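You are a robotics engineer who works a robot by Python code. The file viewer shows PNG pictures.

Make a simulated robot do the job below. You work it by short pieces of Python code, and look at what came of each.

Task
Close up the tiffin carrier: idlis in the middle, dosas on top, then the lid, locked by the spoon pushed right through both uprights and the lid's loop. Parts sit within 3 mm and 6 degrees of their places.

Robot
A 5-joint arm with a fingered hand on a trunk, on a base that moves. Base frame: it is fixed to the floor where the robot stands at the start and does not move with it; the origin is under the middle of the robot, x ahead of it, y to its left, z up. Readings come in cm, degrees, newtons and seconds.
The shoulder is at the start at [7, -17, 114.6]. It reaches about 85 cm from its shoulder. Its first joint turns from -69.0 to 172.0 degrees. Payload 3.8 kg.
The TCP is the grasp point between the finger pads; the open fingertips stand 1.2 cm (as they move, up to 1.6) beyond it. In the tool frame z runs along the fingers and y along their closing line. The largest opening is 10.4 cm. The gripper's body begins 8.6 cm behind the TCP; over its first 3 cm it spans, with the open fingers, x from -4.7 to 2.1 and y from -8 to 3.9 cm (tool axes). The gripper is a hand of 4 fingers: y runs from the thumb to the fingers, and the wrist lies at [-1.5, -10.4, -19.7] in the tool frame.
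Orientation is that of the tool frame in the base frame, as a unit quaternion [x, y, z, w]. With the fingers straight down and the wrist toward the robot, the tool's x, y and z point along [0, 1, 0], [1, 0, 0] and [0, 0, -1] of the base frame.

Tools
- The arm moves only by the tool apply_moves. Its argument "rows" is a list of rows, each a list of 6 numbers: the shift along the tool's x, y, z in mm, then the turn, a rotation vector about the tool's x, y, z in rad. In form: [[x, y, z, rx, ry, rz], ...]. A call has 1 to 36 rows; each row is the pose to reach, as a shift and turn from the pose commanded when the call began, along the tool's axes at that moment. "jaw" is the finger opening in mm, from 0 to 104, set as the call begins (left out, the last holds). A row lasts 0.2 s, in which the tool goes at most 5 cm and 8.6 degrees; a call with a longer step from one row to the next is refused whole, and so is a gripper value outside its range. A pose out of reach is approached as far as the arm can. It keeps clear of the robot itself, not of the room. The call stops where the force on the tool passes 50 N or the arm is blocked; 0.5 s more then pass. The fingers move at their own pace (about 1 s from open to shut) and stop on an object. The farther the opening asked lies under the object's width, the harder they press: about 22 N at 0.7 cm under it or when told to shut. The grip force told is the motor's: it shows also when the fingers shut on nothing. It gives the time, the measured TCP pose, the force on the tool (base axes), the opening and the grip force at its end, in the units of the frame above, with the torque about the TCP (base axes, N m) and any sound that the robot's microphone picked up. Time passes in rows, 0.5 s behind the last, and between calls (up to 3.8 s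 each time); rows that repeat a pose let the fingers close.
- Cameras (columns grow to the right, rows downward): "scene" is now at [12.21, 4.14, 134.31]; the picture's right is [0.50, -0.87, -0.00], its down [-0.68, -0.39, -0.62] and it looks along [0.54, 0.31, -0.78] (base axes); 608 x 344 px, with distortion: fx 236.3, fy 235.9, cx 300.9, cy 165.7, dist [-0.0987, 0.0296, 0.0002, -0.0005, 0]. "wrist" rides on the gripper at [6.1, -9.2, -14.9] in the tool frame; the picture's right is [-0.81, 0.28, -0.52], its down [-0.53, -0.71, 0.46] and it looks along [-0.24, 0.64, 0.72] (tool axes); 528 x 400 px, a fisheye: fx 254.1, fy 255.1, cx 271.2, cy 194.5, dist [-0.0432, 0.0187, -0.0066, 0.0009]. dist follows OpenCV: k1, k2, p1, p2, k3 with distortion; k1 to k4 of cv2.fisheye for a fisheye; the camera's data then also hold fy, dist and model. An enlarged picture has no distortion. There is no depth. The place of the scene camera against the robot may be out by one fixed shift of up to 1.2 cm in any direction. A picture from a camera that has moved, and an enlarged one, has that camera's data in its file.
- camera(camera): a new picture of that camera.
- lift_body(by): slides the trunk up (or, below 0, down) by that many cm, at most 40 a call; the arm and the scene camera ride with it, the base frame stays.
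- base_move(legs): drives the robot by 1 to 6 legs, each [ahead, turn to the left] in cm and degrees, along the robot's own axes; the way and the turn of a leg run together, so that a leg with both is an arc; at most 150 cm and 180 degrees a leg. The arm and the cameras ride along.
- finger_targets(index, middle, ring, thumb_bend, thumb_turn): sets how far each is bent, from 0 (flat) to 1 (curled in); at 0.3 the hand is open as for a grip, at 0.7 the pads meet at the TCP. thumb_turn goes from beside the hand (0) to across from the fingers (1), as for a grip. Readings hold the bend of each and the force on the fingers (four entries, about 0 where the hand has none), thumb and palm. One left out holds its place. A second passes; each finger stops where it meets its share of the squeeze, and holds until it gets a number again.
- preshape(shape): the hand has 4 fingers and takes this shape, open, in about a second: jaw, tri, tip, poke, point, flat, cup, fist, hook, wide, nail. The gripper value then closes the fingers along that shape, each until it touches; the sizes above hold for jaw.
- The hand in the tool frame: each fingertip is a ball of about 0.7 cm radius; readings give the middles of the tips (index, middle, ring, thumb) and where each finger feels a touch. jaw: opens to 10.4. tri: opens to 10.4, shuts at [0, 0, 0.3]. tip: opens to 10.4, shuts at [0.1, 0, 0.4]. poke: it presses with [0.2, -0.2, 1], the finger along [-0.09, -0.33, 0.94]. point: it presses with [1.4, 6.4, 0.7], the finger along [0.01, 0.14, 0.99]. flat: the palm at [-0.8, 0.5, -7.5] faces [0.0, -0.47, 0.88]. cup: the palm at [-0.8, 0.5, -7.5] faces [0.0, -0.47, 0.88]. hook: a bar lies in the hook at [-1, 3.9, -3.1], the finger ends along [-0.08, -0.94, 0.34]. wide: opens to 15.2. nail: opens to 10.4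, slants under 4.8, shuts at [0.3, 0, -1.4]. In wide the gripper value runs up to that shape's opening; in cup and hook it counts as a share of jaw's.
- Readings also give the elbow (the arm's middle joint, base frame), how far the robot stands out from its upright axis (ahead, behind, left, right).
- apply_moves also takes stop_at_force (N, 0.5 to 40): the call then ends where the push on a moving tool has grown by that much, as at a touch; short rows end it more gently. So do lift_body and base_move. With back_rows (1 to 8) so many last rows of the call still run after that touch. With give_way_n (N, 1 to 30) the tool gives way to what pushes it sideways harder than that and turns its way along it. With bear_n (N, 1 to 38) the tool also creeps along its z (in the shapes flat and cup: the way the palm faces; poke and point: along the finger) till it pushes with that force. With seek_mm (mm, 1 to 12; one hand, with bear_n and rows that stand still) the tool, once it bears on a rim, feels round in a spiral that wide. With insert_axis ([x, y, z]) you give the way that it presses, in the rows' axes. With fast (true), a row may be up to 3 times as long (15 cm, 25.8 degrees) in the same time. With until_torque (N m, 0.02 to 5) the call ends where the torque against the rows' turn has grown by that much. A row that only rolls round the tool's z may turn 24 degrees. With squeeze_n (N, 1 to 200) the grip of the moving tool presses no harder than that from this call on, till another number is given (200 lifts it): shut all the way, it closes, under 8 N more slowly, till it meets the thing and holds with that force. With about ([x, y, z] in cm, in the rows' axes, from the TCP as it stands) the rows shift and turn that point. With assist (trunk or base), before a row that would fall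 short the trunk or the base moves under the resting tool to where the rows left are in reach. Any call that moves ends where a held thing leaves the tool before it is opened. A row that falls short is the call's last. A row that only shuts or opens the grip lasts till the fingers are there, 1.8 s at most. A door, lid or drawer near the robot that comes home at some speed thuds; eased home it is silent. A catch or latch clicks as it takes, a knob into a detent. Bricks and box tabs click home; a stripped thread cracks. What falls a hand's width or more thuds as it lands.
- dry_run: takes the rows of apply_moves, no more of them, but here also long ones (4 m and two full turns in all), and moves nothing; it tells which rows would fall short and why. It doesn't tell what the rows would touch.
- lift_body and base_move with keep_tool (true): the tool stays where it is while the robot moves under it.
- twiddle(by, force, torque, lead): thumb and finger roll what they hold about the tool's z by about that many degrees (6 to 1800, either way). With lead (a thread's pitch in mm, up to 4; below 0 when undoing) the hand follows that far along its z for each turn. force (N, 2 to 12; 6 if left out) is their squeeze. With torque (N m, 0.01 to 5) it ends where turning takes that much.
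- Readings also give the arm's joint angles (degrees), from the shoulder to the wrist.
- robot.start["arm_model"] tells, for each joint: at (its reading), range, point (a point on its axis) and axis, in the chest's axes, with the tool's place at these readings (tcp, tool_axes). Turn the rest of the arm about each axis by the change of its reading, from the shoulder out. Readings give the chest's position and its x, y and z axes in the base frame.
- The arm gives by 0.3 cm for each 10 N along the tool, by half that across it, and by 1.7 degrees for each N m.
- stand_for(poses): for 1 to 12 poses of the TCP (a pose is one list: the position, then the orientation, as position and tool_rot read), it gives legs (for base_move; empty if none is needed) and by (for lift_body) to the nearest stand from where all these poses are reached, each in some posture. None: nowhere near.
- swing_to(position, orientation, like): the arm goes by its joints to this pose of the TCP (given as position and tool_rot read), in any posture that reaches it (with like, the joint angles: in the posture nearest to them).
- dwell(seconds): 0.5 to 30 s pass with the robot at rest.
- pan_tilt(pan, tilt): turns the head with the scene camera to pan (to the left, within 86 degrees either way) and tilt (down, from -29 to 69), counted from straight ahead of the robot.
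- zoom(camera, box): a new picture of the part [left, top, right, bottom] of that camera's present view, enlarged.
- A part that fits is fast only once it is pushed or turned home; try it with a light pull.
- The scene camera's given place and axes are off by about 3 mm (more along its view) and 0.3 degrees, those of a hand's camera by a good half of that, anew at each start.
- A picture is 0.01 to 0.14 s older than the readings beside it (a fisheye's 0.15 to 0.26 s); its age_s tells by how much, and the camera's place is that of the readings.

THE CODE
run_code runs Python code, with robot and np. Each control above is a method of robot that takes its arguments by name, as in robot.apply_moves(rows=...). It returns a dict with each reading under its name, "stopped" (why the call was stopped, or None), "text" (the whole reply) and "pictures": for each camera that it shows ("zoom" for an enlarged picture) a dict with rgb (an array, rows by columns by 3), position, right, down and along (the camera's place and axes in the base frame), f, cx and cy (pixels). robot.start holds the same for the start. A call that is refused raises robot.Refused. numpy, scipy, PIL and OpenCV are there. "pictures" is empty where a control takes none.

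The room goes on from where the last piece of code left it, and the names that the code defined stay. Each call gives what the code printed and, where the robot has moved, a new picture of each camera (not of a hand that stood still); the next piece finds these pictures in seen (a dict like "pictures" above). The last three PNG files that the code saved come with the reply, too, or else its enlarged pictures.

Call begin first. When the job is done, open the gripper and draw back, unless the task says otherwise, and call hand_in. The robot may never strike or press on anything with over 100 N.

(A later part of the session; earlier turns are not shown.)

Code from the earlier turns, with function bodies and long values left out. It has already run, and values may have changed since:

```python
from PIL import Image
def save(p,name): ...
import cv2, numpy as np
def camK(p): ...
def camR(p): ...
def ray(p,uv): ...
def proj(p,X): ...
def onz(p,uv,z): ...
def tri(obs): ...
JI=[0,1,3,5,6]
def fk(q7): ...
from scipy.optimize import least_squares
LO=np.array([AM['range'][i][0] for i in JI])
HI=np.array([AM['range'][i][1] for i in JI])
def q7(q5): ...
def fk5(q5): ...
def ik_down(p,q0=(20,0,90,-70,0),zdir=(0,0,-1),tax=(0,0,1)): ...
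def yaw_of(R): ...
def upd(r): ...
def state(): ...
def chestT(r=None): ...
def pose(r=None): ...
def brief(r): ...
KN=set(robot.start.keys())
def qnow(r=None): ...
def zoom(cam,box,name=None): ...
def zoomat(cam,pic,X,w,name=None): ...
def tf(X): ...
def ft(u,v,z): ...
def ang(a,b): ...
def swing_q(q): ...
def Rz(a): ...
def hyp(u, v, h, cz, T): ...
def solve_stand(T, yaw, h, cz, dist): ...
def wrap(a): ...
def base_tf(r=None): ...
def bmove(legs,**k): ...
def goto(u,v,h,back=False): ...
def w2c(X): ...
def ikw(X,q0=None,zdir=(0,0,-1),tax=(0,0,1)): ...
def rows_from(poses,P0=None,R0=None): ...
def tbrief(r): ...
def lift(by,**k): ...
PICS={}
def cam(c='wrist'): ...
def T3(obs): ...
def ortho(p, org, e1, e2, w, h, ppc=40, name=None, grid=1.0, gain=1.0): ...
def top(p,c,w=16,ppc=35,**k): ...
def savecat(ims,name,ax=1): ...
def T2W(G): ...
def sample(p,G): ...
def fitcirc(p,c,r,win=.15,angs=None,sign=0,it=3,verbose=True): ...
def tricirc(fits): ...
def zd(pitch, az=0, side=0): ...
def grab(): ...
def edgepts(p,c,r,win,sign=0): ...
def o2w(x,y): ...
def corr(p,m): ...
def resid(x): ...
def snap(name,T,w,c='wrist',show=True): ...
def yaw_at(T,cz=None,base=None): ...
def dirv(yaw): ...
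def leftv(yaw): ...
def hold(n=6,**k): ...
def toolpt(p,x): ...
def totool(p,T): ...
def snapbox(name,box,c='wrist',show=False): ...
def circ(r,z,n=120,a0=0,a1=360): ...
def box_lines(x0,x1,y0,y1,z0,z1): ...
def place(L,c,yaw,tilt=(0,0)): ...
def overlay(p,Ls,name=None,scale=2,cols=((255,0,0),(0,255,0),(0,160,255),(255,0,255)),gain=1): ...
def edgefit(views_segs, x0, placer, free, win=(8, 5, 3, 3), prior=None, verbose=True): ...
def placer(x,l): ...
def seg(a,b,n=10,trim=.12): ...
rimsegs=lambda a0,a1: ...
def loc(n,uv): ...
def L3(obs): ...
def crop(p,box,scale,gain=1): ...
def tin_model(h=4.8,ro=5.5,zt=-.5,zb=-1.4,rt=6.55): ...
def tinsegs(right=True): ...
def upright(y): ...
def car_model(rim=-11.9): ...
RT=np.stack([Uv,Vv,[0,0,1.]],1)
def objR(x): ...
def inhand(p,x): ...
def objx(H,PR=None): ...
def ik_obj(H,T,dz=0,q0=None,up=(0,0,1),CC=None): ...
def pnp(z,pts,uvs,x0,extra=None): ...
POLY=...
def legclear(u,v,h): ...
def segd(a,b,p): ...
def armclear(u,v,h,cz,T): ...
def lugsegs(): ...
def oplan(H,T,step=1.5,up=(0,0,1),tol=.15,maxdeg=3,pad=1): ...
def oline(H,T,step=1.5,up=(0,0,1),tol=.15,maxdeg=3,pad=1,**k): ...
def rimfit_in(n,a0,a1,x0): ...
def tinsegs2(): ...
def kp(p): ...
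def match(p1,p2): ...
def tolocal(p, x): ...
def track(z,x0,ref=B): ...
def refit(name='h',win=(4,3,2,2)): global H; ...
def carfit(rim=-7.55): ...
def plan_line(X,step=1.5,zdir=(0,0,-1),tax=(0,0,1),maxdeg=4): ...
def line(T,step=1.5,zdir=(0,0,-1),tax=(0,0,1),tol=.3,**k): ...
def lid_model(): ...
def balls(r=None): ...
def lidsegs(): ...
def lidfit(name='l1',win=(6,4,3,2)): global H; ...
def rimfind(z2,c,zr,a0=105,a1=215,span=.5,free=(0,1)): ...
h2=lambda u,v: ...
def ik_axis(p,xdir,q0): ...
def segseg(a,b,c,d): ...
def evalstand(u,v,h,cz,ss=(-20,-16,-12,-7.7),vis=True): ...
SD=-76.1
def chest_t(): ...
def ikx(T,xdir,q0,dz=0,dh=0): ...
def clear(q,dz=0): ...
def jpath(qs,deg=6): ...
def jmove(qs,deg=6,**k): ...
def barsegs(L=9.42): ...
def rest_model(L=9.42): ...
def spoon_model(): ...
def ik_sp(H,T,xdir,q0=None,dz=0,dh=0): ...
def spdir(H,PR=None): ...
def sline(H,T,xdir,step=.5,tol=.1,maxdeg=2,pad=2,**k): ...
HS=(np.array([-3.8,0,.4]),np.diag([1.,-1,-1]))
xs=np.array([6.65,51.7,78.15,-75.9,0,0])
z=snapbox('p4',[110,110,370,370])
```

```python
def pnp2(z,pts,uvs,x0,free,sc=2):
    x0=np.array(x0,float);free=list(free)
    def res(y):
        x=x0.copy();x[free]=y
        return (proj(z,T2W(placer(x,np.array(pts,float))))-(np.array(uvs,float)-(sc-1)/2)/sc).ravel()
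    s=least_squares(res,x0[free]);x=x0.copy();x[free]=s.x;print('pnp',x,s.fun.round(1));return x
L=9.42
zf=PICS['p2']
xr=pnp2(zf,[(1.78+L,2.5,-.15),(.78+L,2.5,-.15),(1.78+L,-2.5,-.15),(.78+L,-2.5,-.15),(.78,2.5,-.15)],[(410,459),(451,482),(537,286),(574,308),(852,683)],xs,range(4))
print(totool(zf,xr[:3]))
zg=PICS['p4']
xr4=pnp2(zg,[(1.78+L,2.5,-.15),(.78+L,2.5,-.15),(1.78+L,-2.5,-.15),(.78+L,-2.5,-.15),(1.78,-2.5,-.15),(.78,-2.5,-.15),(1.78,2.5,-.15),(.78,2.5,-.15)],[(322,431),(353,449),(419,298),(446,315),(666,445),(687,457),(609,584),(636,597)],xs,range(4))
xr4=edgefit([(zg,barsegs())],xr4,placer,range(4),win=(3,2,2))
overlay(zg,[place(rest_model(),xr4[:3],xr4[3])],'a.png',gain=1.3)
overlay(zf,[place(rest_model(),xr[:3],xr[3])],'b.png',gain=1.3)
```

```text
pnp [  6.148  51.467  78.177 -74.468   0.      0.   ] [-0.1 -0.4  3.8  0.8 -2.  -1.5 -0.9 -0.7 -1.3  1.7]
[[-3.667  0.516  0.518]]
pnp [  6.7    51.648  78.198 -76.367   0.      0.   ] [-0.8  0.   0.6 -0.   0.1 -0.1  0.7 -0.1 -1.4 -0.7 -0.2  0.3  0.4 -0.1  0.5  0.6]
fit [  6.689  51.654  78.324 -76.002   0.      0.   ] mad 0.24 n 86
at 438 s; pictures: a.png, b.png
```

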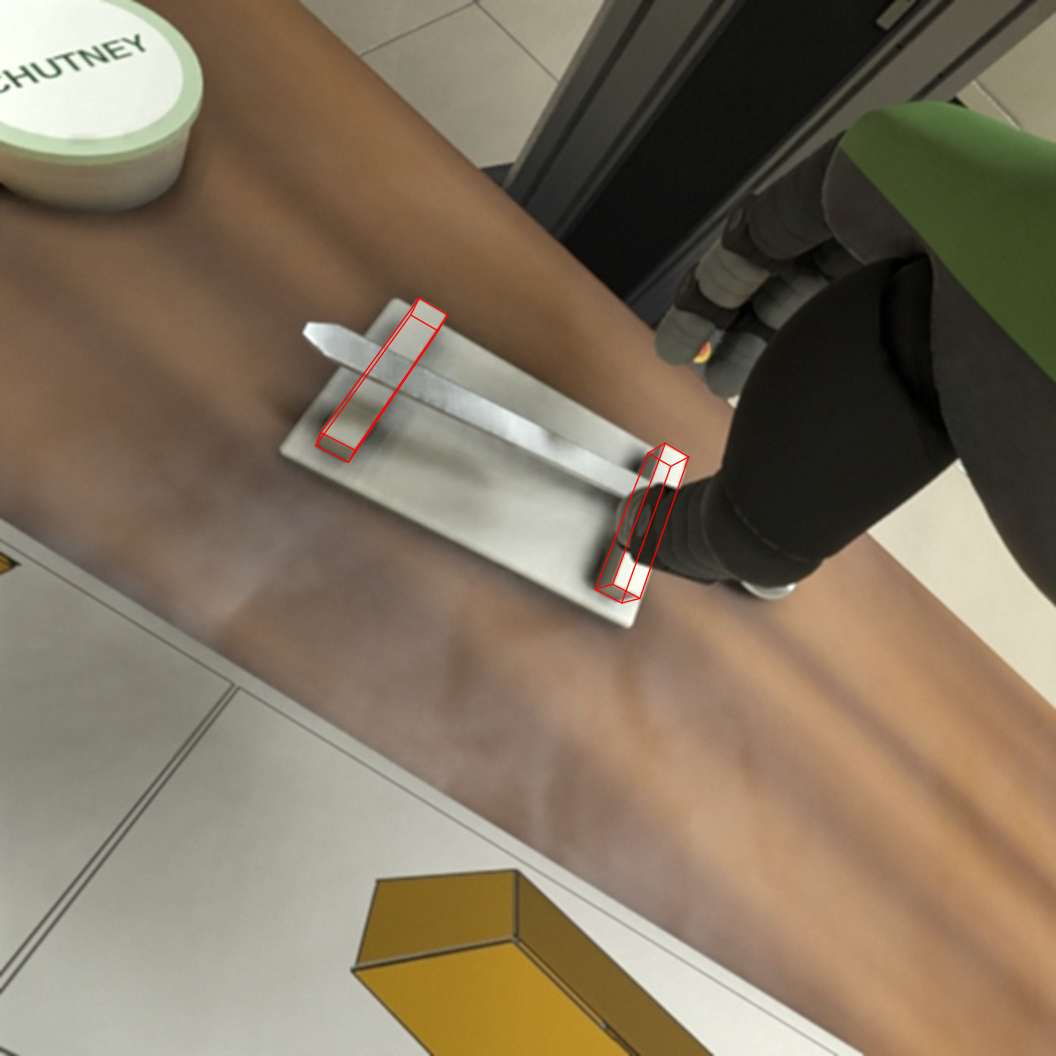

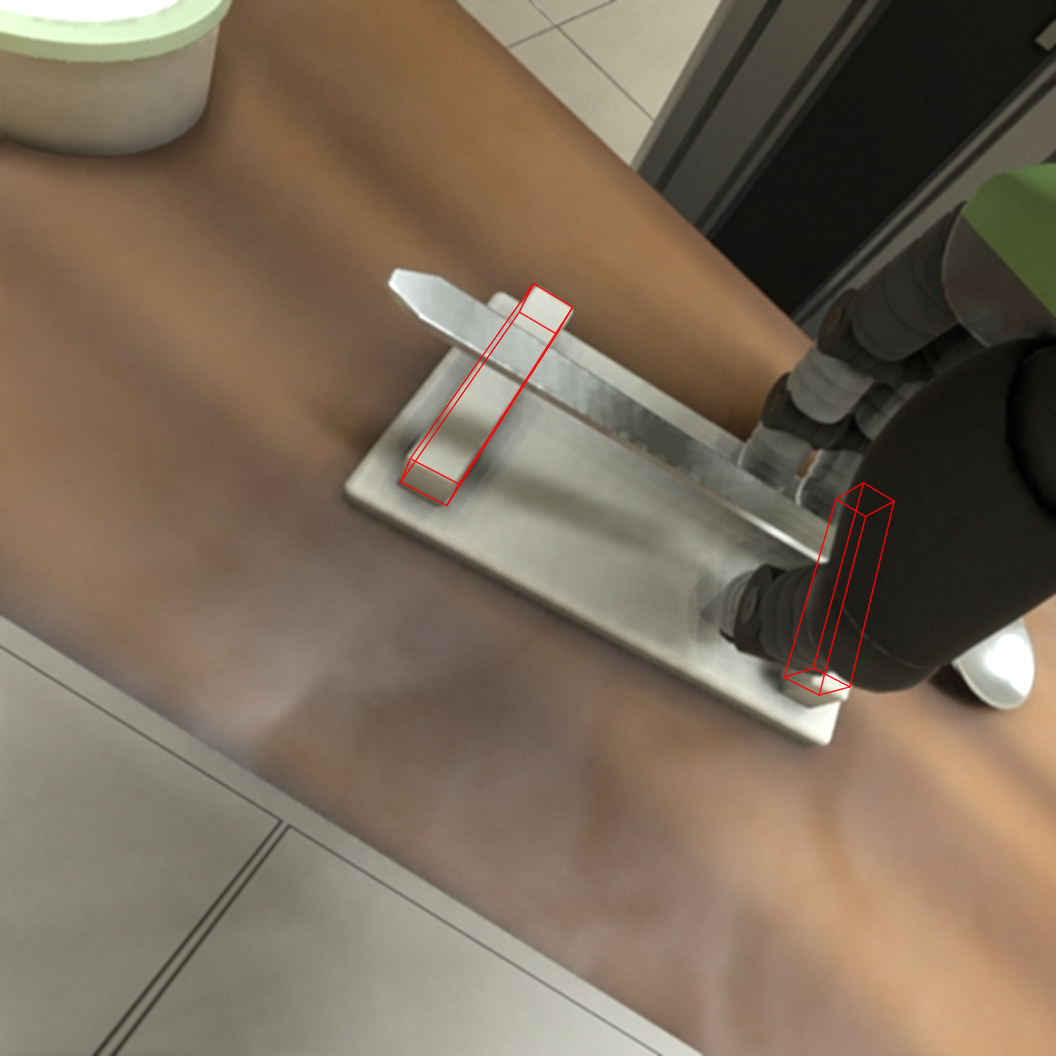

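```python
def spsegs(x0=3,x1=14.7,bowl=None,tip=True):
    S=[seg((x0,-.4,.15),(x1,-.4,.15),30,.02),seg((x0,.4,-.15),(x1,.4,-.15),30,.02)]
    if tip: S+=[seg((14.9,-.4,.15),(15.5,-.1,.15),5,.2),seg((14.9,.4,-.15),(15.5,.1,-.15),5,.2)]
    if bowl:
        a=np.radians(np.linspace(*bowl,25));S.append(np.c_[-2.35+2.4*np.cos(a),1.65*np.sin(a),np.full(25,.15)])
    return S
# move the hand toward the bowl's side so that the camera sees the whole spoon
P=tf(pose()[0])
r=sline(HS,objx(HS)[:3]+[0,0,2]-7*dirv(SD),dirv(-80),step=1.2)
z5=snapbox('p5',[70,90,330,350])
overlay(z5,[],'a.png',gain=1.2)
```

```text
t 438.6 T [ 6.988 49.923 84.65 ] yaw -166.9 tilt 1.0 F [-0.2, 0.4, 0.1] M [-0.04, 0.03, 0.03] gap 3.31 gf 0.0 q [17.2, -9.7, 51.9, -104.3, -164.4] cz 148.28 elb [ -6.  40. 117.] stop None
    out of reach, approached as far as the arm can row 3 (row 3: the arm would meet the robot's body; short by 1.2 cm and 1.0 degrees)
   obj [  6.135  53.628  84.264 -76.925   1.008   0.216]
at 439 s; pictures: scene, wrist, a.png
```

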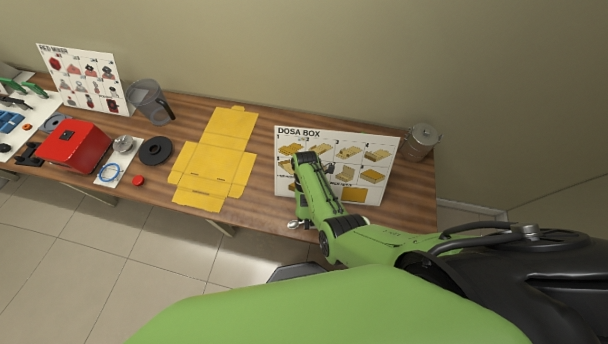

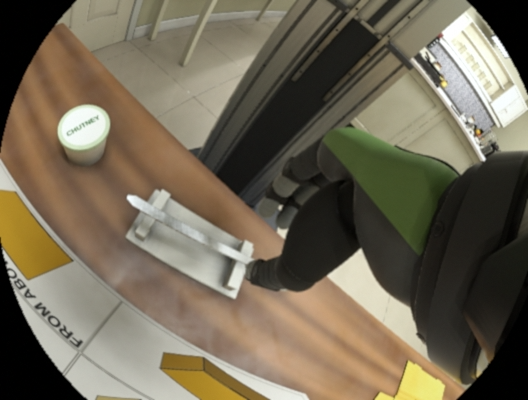

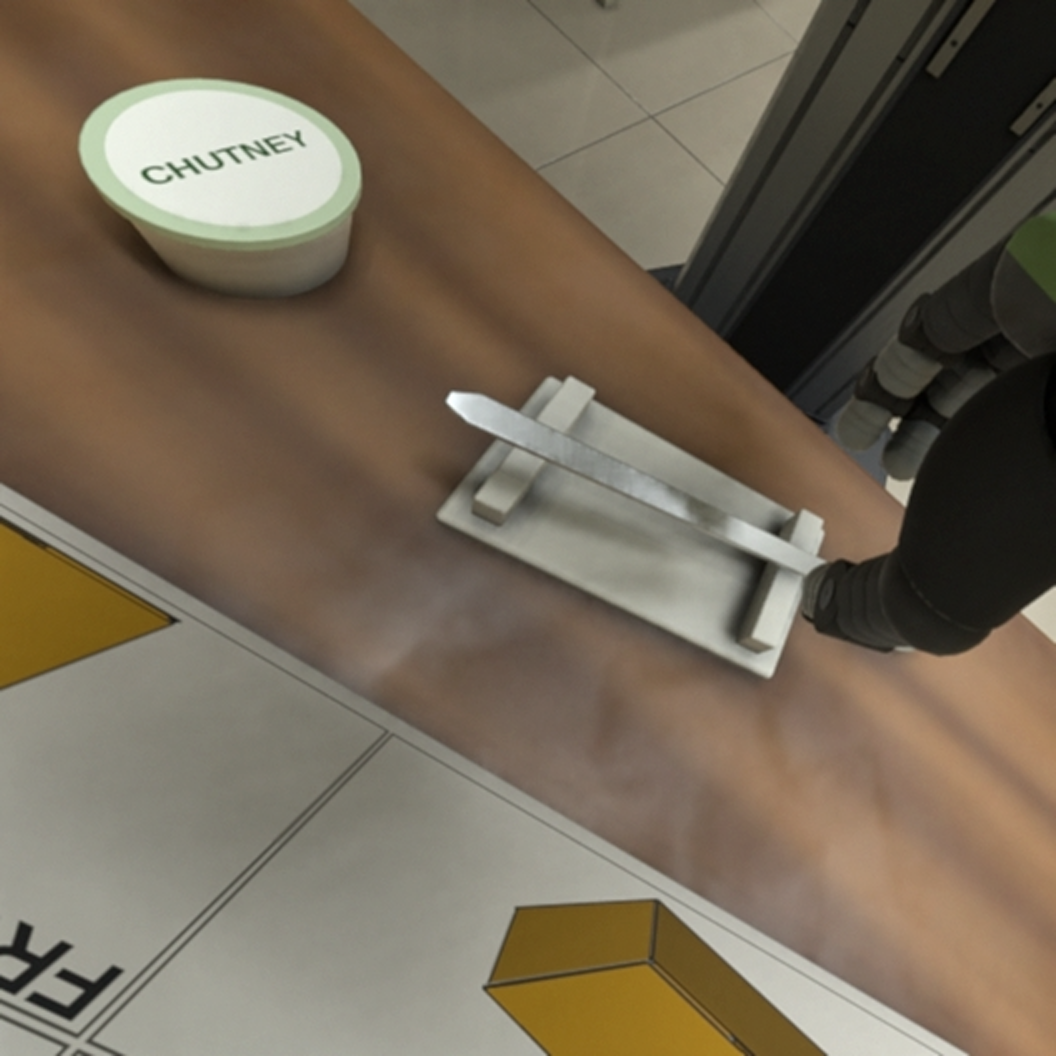

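```python
xr5=edgefit([(z5,barsegs())],xr4,placer,range(4),win=(6,4,3,2))
zA=PICS['pA']
xrA=edgefit([(zA,barsegs())],np.r_[6.4,51.55,78.2,-76,0,0],placer,range(3),win=(5,4,3,2))
print('rest in tool at failed pinch',totool(zA,xrA[:3]))
XR=np.r_[6.6,51.62,78.22,-76,0,0]
def rebase(p,xfit,xref):
    # move the camera so that the thing fitted at xfit appears at xref
    Rd=objR(xref)@objR(xfit).T;q=dict(p);q['position']=T2W(xref[:3])[0]+Rd@(p['position']-T2W(xfit[:3])[0])
    q['right'],q['down'],q['along']=(Rd@camR(p)).T;return q
V4,V5,VA=rebase(zg,xr4,XR),rebase(z5,xr5,XR),rebase(zA,xrA,XR)
sc=PICS['sp_s2']
xrs=pnp2(sc,[(.78,-2.5,-.15),(1.78,-2.5,-.15)],[(346,235),(368,234)],XR,range(2),sc=1)
VS=rebase(sc,xrs,XR)
x0=np.r_[5.6,54.3,77.3,-75,0,-14]
def rs(x):
    o=[proj(V4,T2W(placer(x,np.array([(15.5,0,.15)]))))-h2(307,325),proj(V5,T2W(placer(x,np.array([(15.5,0,.15)]))))-h2(450,395),
       proj(VS,T2W(placer(x,np.array([(0,0,.15)]))))-np.array([285,205]),proj(VS,T2W(placer(x,np.array([(-4.75,0,.15)]))))-np.array([188,236])]
    Rr=Rz(XR[3]);b=Rr.T@(placer(x,np.array([(0,0,-.15),(10,0,-.15)]))-XR[:3]).T;t=(.78-b[0,0])/(b[0,1]-b[0,0])
    o.append([50*(b[2,0]+t*(b[2,1]-b[2,0])+.15),x[4]/1.]);return np.concatenate(o)
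s=least_squares(rs,x0);print(s.x,s.fun.round(1))
xsp=edgefit([(V4,spsegs(5)),(V5,spsegs(3.5)),(VA,spsegs(6,bowl=(165,215))),(VS,spsegs(.2,1.8,bowl=(15,345),tip=False))],s.x,placer,range(6),win=(5,3,2,2))
savecat([overlay(v,[place(spoon_model(),xsp[:3],xsp[3],xsp[4:]),place(rest_model(),XR[:3],XR[3])],scale=1) for v in (V4,V5,VA)],'a.png')
overlay(VS,[place(spoon_model(),xsp[:3],xsp[3],xsp[4:]),place(rest_model(),XR[:3],XR[3])],'b.png')
```

```text
fit [  6.617  51.873  78.541 -76.168   0.      0.   ] mad 0.26 n 87
fit [  6.515  51.566  78.288 -76.      0.      0.   ] mad 0.22 n 57
rest in tool at failed pinch [[-3.675  0.132  0.419]]
pnp [  6.869  50.962  78.22  -76.      0.      0.   ] [-0.4 -0.3  0.4  0.3]
[  5.232  53.142  77.264 -64.306   0.001 -20.066] [ 0.3  0.3 -0.4 -0.5 -0.2 -0.1 -0.   0.1 -0.   0. ]
fit [  5.207  53.217  77.316 -63.185   5.446 -20.233] mad 0.27 n 306
at 439 s; pictures: a.png, b.png
```

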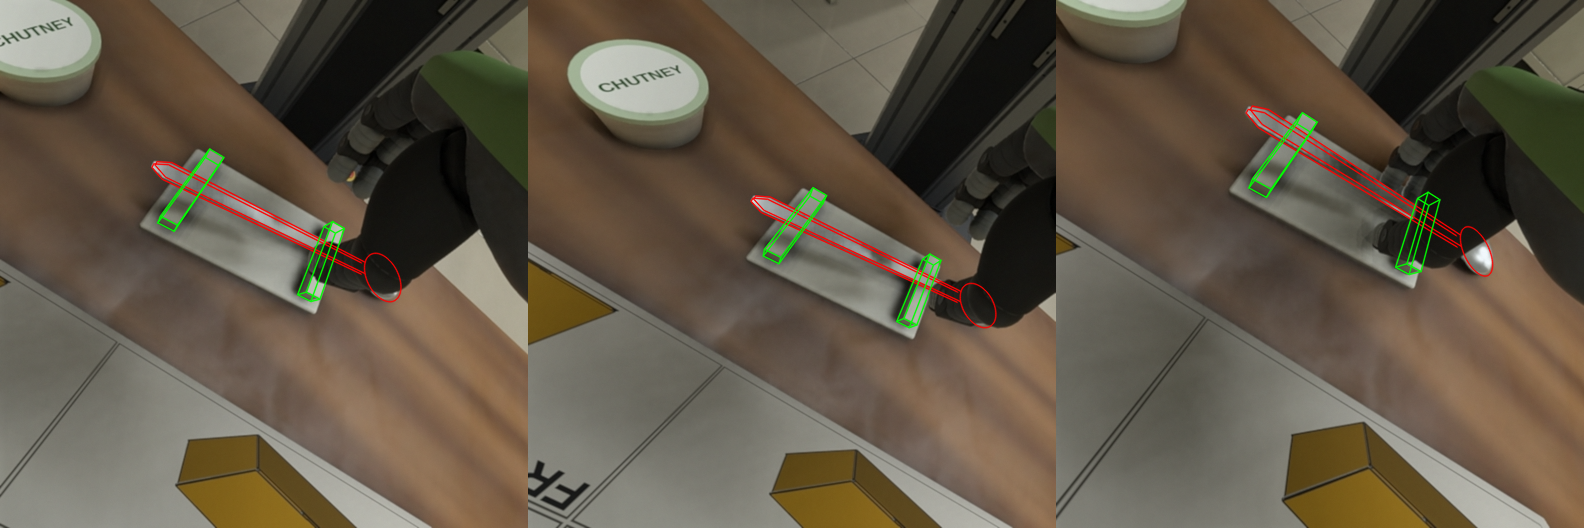

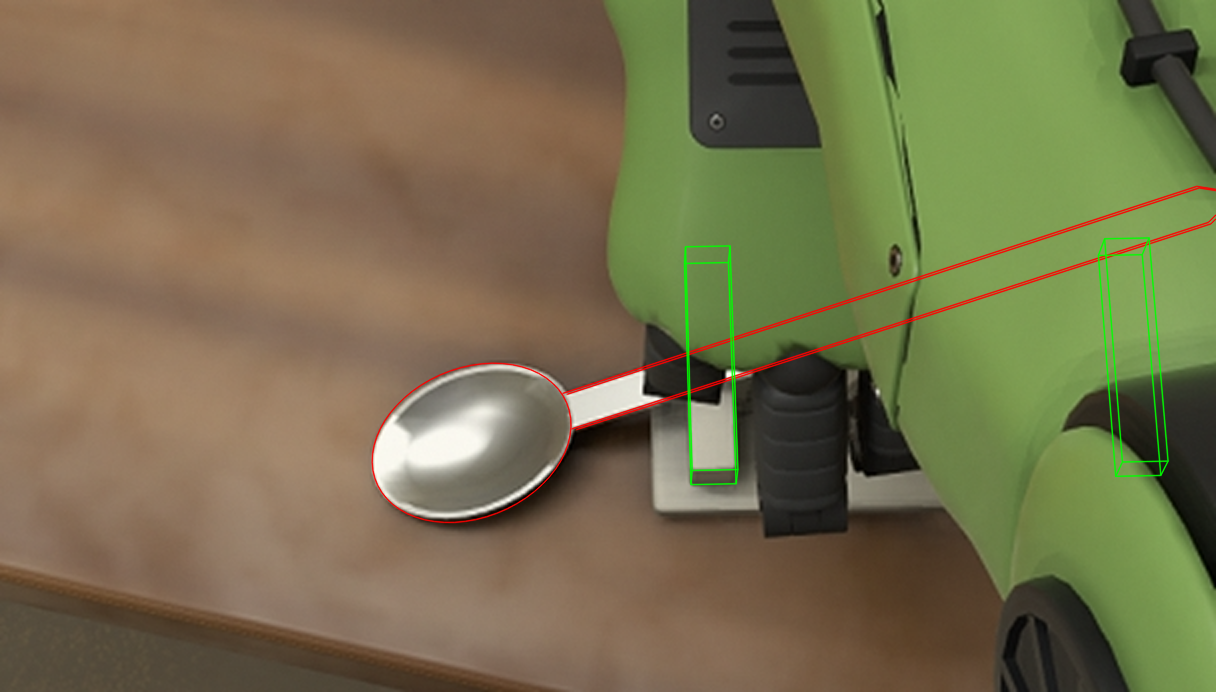

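```python
HB=(np.array([0,-1.0,1.2]),np.diag([1.,-1,-1]))    # bar-1 top centre in the tool frame when the thumb touches
def barc(x): return placer(x,np.array([(1.28,0,-.15)]))[0]
r=sline(HB,barc(XR)+[0,0,2.0],dirv(-76),step=.8)
z=snapbox('t1',[100,100,360,360])
xr=edgefit([(z,barsegs())],XR,placer,range(4),win=(7,5,3,2))
print('bar in tool',totool(z,barc(xr)))
overlay(z,[place(rest_model(),xr[:3],xr[3]),balls()],'a.png',gain=1.3)
```

```text
t 440.2 T [ 5.885 49.889 81.27 ] yaw -166.1 tilt 0.6 F [0.0, 0.4, 0.8] M [0.01, -0.02, -0.04] gap 3.31 gf 0.1 q [21.4, -9.6, 36.5, -93.6, -164.5] cz 148.59 elb [ -4.  41. 119.] stop None
    mean force [0.29, -0.12, -0.1]
   obj [  6.867  50.126  80.079 -76.117   0.519  -0.244]
fit [  6.597  51.659  78.289 -76.033   0.      0.   ] mad 0.30 n 88
bar in tool [[-0.281 -1.09   3.14 ]]
at 440 s; pictures: scene, wrist, a.png
```

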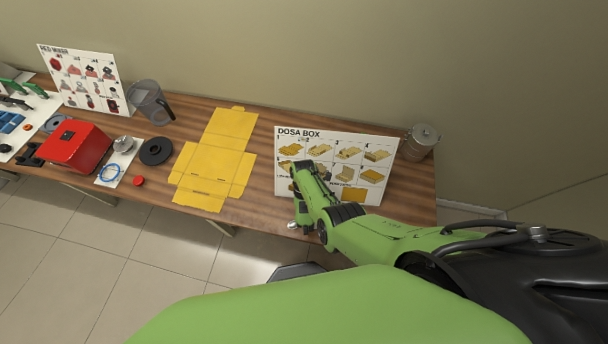

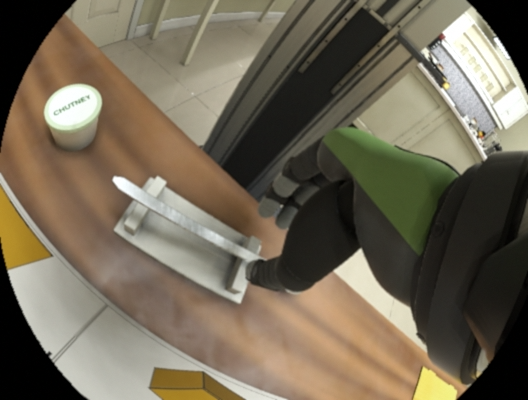

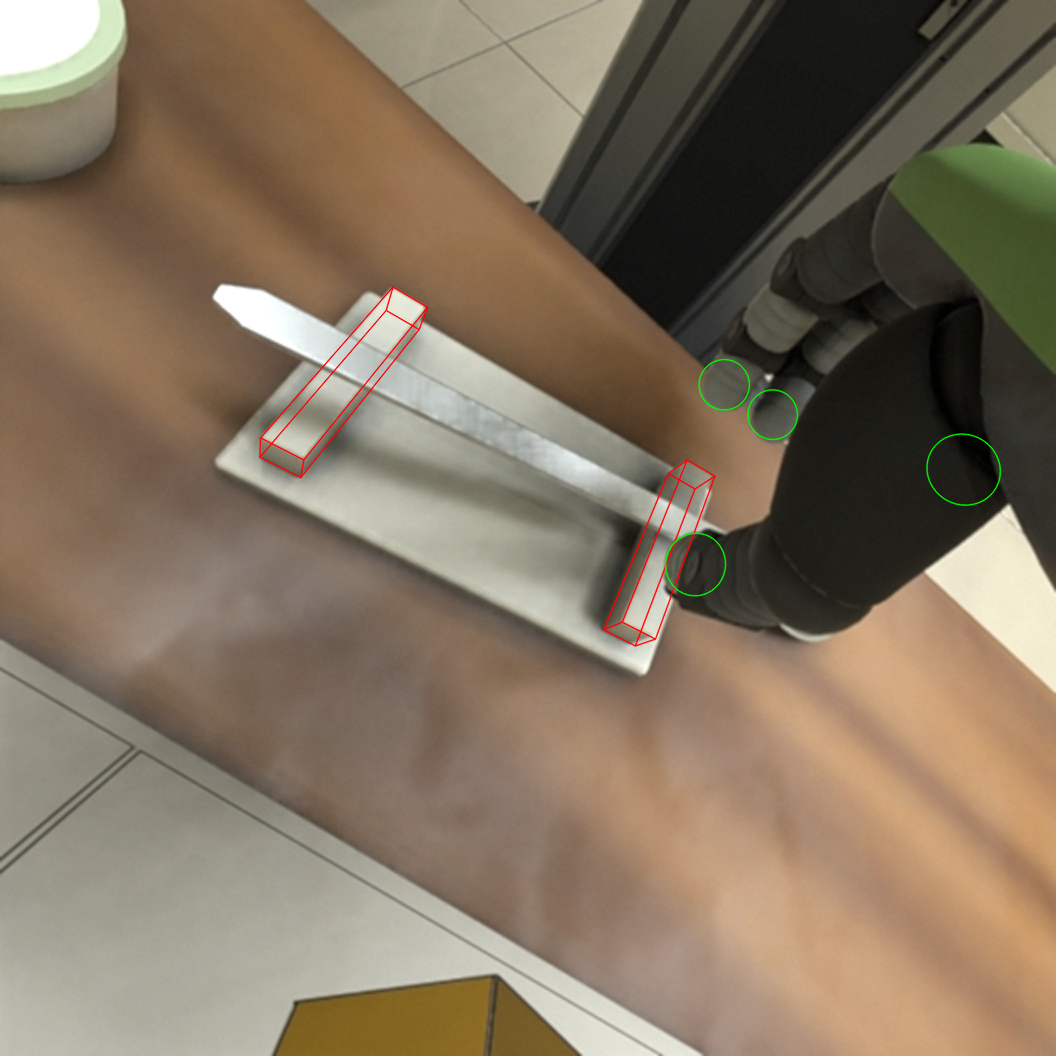

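```python
r=lift(-1.3)
for i in range(5):
    r=upd(robot.apply_moves(rows=[[0,0,1,0,0,0],[0,0,2,0,0,0],[0,0,2,0,0,0]],stop_at_force=3))
    z=snapbox('t1',[100,100,360,360])
    xr=edgefit([(z,barsegs())],xr,placer,range(4),win=(5,3,2),verbose=False)
    print(tf(r['position']),'bar in tool',totool(z,barc(xr)),r.get('touch'),r['finger forces'],r['fingertips'][3],[k for k in r if k not in KN])
    if r.get('touch') or r['stopped']: break
overlay(z,[place(rest_model(),xr[:3],xr[3]),balls()],'a.png',gain=1.3)
```

```text
t 441.1 T [ 5.864 49.735 80.11 ] yaw -166.1 tilt 0.6 F [0.3, -0.8, 0.2] M [-0.01, -0.02, -0.02] gap 3.31 gf 0.0 q [21.3, -9.6, 36.6, -93.6, -164.4] cz 147.14 elb [ -4.  41. 117.] stop None
[ 5.981 49.861 79.89 ] bar in tool [[-0.31  -1.079  1.809]] None [0.0, 0.0, 0.0, 0.0, 0.0, 0.0] [0.0, -2.59, 0.24] []
[ 5.931 49.861 79.67 ] bar in tool [[-0.314 -1.163  1.557]] None [0.0, 0.0, 0.0, 0.0, 0.0, 0.0] [0.0, -2.59, 0.24] []
[ 6.076 49.934 79.57 ] bar in tool [[-0.318 -0.993  1.299]] [None, None, None, [0.37, -2.88, 1.25]] [0.0, 0.1, 0.0, 0.1, 1.6, 0.0] [0.0, -2.51, 0.25] ['touch', 'stopped in row 3']
at 444 s; pictures: scene, wrist, a.png
```

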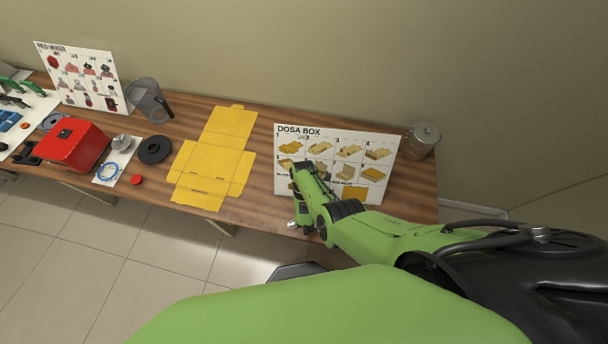

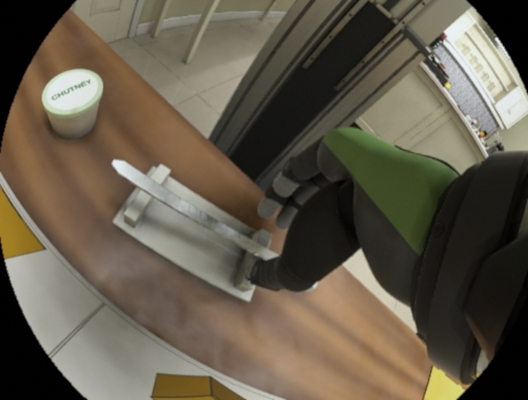

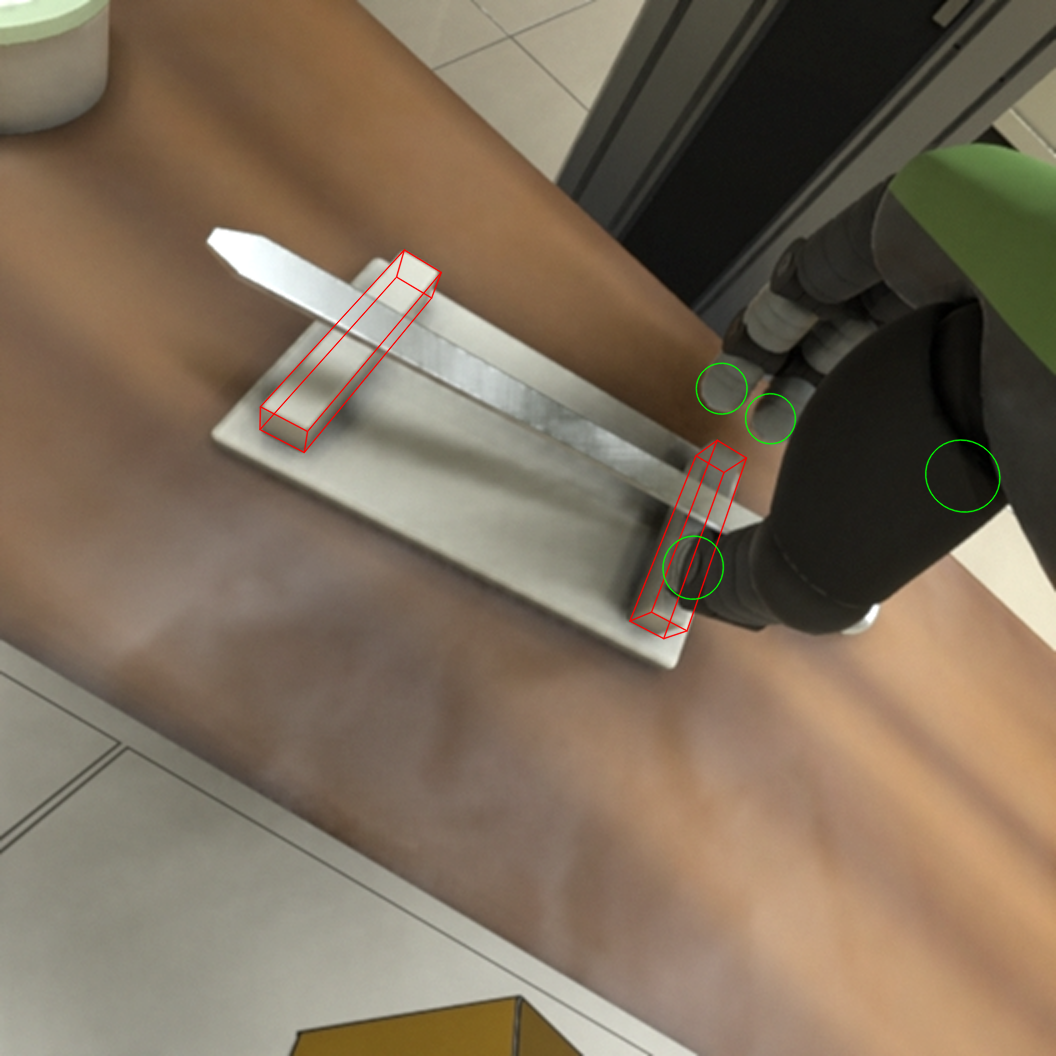

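```python
r=lift(1.4)
r=sline(HS,objx(HS)[:3]+[1.0,-1.0,6],dirv(-76),step=1)
WP=[(-12,-2,95,-95,-165),(-12,-2,102,-95,-165),(-12,-2,102,-95,0)]
WP=[(-5,-4,98,-100,-165),(-12,-2,108,-95,-165),(-12,-2,108,-95,0)]
cl=[clear(q) for q in jpath(WP,6)];print(min(c[0] for c in cl),min(c[1] for c in cl),[c[2] for c in cl[:8]])
r=jmove(WP,deg=7)
r=line((7,40,94),step=1.5)
zs=snap('sp_s3',(7,48,78.5),90,c='scene',show=False)
a=snap('sp6',(7,48,78.5),170,show=False)
overlay(a,[place(spoon_model(),xsp[:3],xsp[3],xsp[4:]),place(rest_model(),XR[:3],XR[3])],'a.png')
overlay(zs,[],'b.png')
```

```text
t 444.8 T [ 5.983 49.875 80.96 ] yaw -166.0 tilt 0.7 F [-0.1, -0.7, 0.0] M [0.0, 0.02, 0.01] gap 3.52 gf 0.1 q [22.6, -9.6, 33.1, -91.4, -164.4] cz 148.66 elb [ -3.  42. 119.] stop None
t 446.6 T [ 6.874 48.882 86.81 ] yaw -166.2 tilt 0.9 F [0.2, 0.6, 0.9] M [-0.01, 0.0, 0.01] gap 3.52 gf 0.2 q [15.9, -9.2, 57.4, -110.6, -165.3] cz 148.65 elb [ -6.  40. 117.] stop None
    mean force [-0.02, 0.01, 0.33]
   obj [  5.964  52.571  86.405 -76.229  -0.921  -0.074]
8.8 84.3 [array([ 7.6, 48. , 86.8]), array([ 8.3, 47.3, 86.9]), array([ 8.9, 46.4, 87.2]), array([ 9.5, 45.6, 87.7]), array([10.1, 44.7, 88.5]), array([10.5, 43.8, 89.6]), array([10.9, 42.9, 90.8]), array([10.9, 41.7, 91.7])]
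t 453.9 T [ 3.367 41.826 92.84 ] yaw 24.1 tilt 36.0 F [0.6, -0.5, 0.5] M [0.02, -0.02, 0.0] gap 3.52 gf 0.1 q [-11.9, -2.1, 107.8, -94.8, -0.1] cz 148.65 elb [-19.  30. 115.] stop None
t 456.3 T [ 6.843 39.744 94.02 ] yaw 21.3 tilt 0.1 F [0.2, -0.7, -0.6] M [0.01, 0.01, -0.03] gap 3.52 gf 0.0 q [-30.6, 2.6, 118.1, -50.7, 3.7] cz 148.61 elb [-28.  23. 118.] stop None
at 456 s; pictures: scene, wrist, a.png, b.png
```

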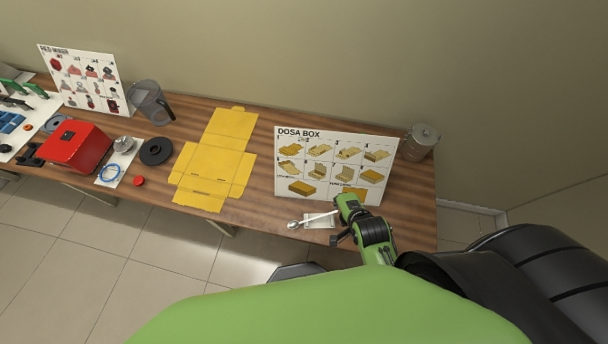

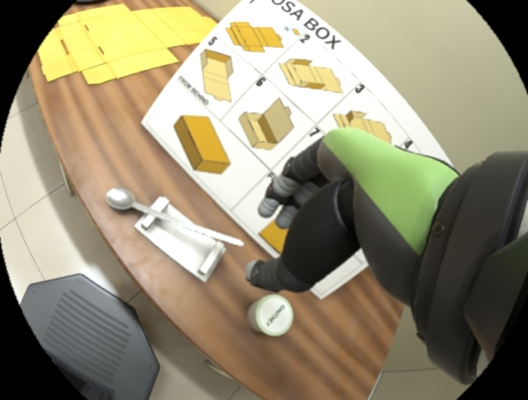

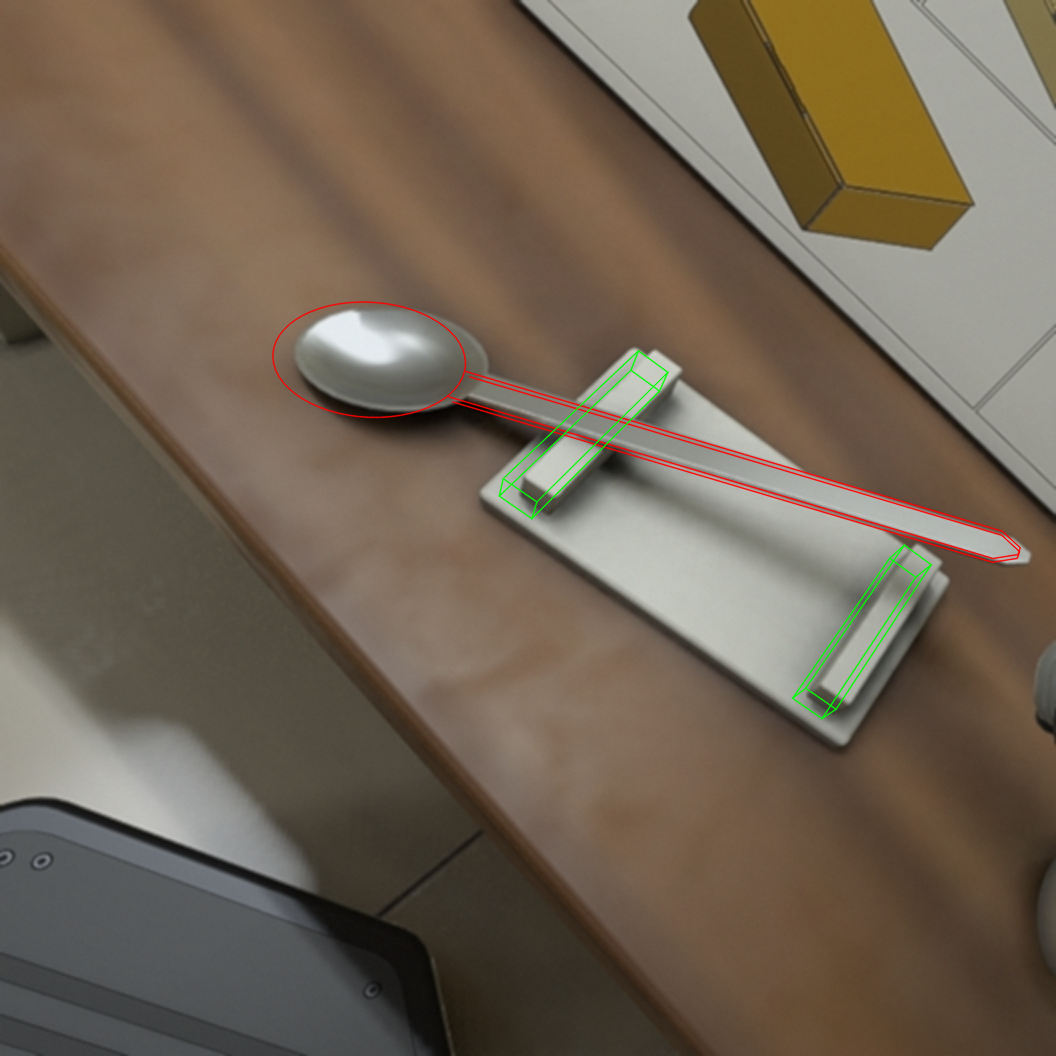

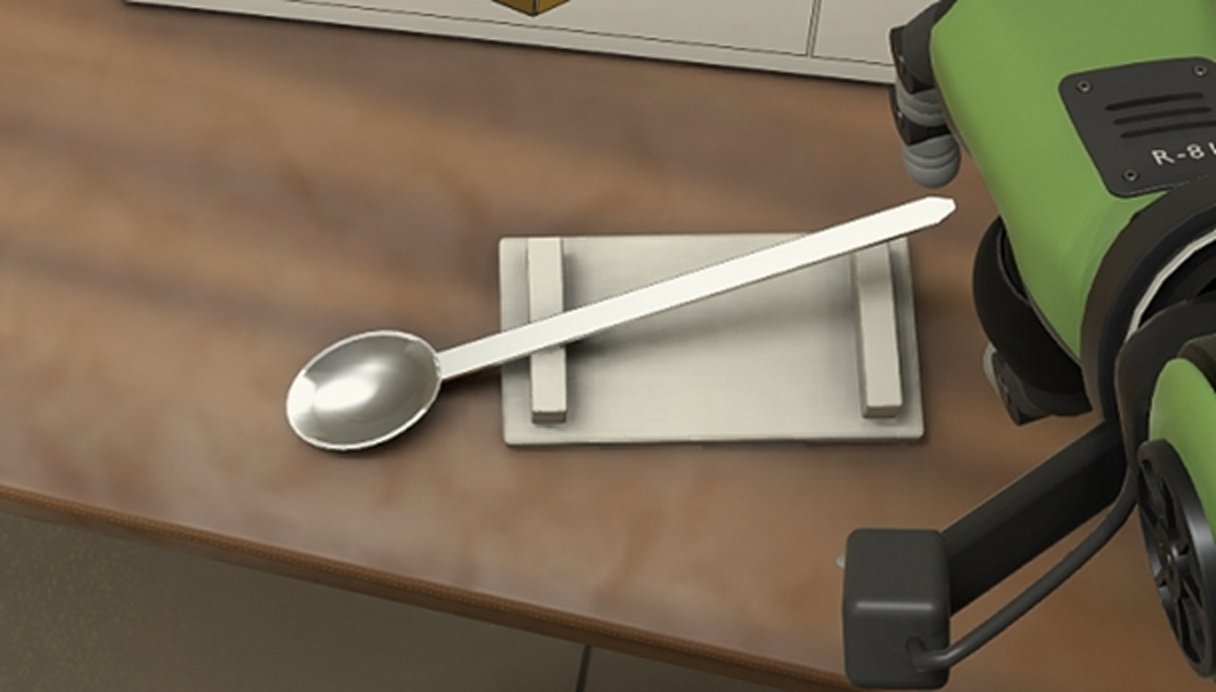

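```python
xr6=edgefit([(a,barsegs())],np.r_[6.95,51.3,78.2,-76,0,0],placer,range(4),win=(5,4,3,2))
V6=rebase(a,xr6,XR)
def spsegs2(x0=3,x1=14.7,bowl=None,tip=True,side=1):
    S=[seg((x0,-.4*side,.15),(x1,-.4*side,.15),30,.02),seg((x0,.4*side,-.15),(x1,.4*side,-.15),30,.02)]
    if tip: S+=[seg((14.9,-.4*side,.15),(15.5,-.1*side,.15),5,.2),seg((14.9,.4*side,-.15),(15.5,.1*side,-.15),5,.2)]
    if bowl:
        aa=np.radians(np.linspace(*bowl,25));S.append(np.c_[-2.35+2.4*np.cos(aa),1.65*np.sin(aa),np.full(25,.15)])
    return S
xsp=edgefit([(V4,spsegs(5)),(V5,spsegs(3.5)),(VA,spsegs(6,bowl=(165,215))),(V6,spsegs2(.2,bowl=(15,345),side=-1))],xsp,placer,range(6),win=(4,3,2,2))
overlay(V6,[place(spoon_model(),xsp[:3],xsp[3],xsp[4:]),place(rest_model(),XR[:3],XR[3])],'a.png')
Rs=RT.T@objR(xsp);print('axis',Rs[:,0],'side',Rs[:,1],'bowl end',placer(xsp,np.array([(-4.75,0,0.)])))
loc_=(placer(XR,np.array([(.78,-1,-.15),(.78,0,-.15),(1.78,0,-.15),(-.1,-1,-1.45)]))-xsp[:3])@Rs;print(loc_)
print('mid leg',tf(onz(PICS['sp3_full'],(76,181),0)))
```

```text
fit [  7.007  51.454  78.17  -76.204   0.      0.   ] mad 0.24 n 88
fit [  5.142  53.204  77.217 -65.386  -5.419 -19.756] mad 0.27 n 324
axis [ 0.407 -0.849  0.337] side [ 0.912  0.4   -0.093] bowl end [[ 3.211 57.237 75.614]]
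[[ 2.756 -0.496 -0.131]
 [ 2.945  0.486 -0.103]
 [ 3.867  0.318 -0.451]
 [ 1.505 -0.228 -1.042]]
mid leg [  5.519 100.86    0.   ]
at 456 s; pictures: a.png
```

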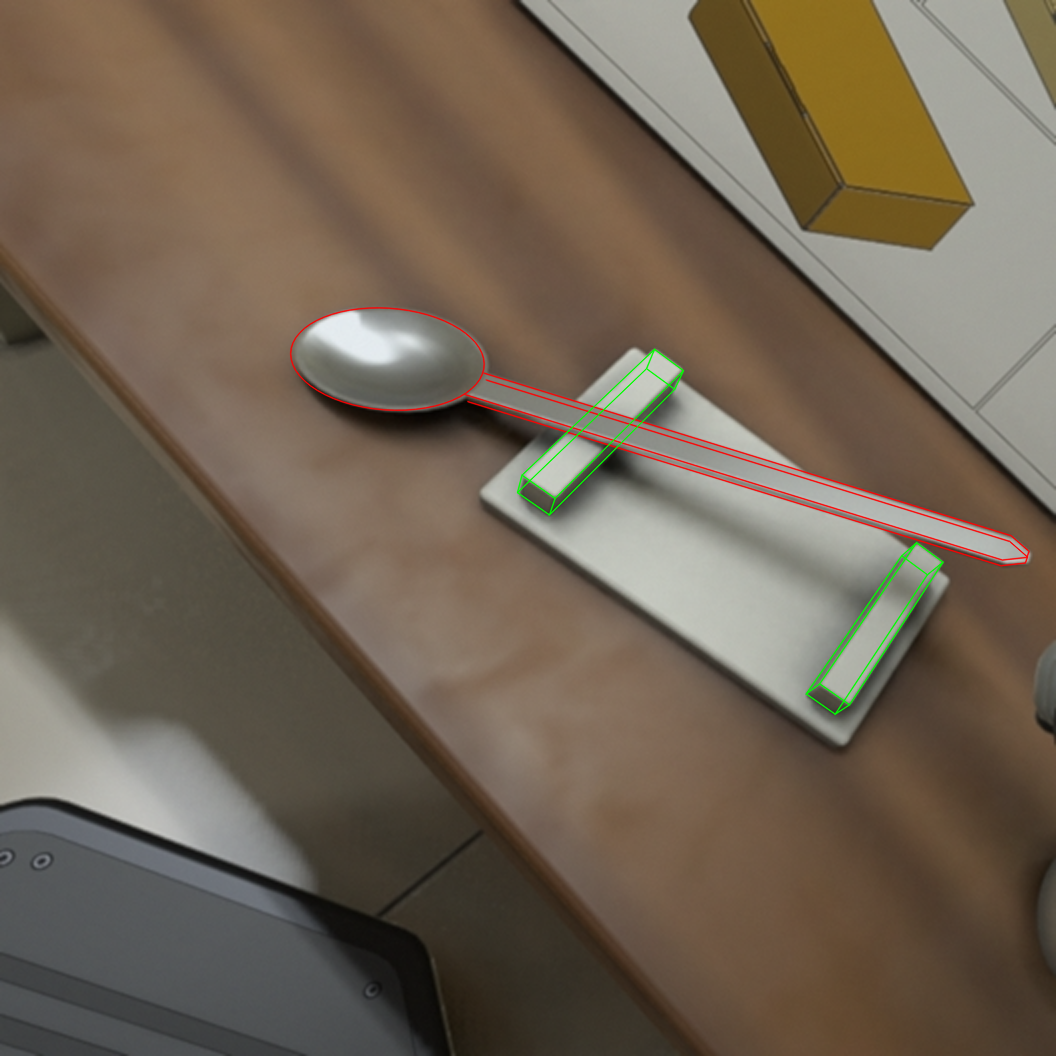

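```python
import inspect
print(LO,HI,JI)
tbrief(state())
z=snap('s100',(7.5,48,78.5),22)
Image.fromarray(cv2.resize(PICS['s100_full']['rgb'],None,fx=2,fy=2,interpolation=cv2.INTER_CUBIC)).save('w_full.png')
p=cam('scene');Image.fromarray(cv2.resize(p['rgb'],None,fx=2,fy=2,interpolation=cv2.INTER_CUBIC)).save('sc_full.png')
print(POLY)
```

```text
[ -66.  -23.    2. -115. -172.] [170. 147. 144. 115. 172.] [0, 1, 3, 5, 6]
t 456.3 T [ 6.843 39.744 94.02 ] yaw 21.3 tilt 0.1 F [0.2, -0.7, -0.6] M [0.01, 0.01, -0.03] gap 3.52 gf 0.0 q [-30.6, 2.6, 118.1, -50.7, 3.7] cz 148.61 elb [-28.  23. 118.] stop None
[[ 28.  12.]
 [ 12.  28.]
 [ 10.  31.]
 [-10.  31.]
 [-12.  28.]
 [-28.  12.]
 [-28. -12.]
 [-12. -28.]
 [-10. -31.]
 [ 10. -31.]
 [ 12. -28.]
 [ 28. -12.]]
at 456 s; pictures: s100.png, w_full.png, sc_full.png
```

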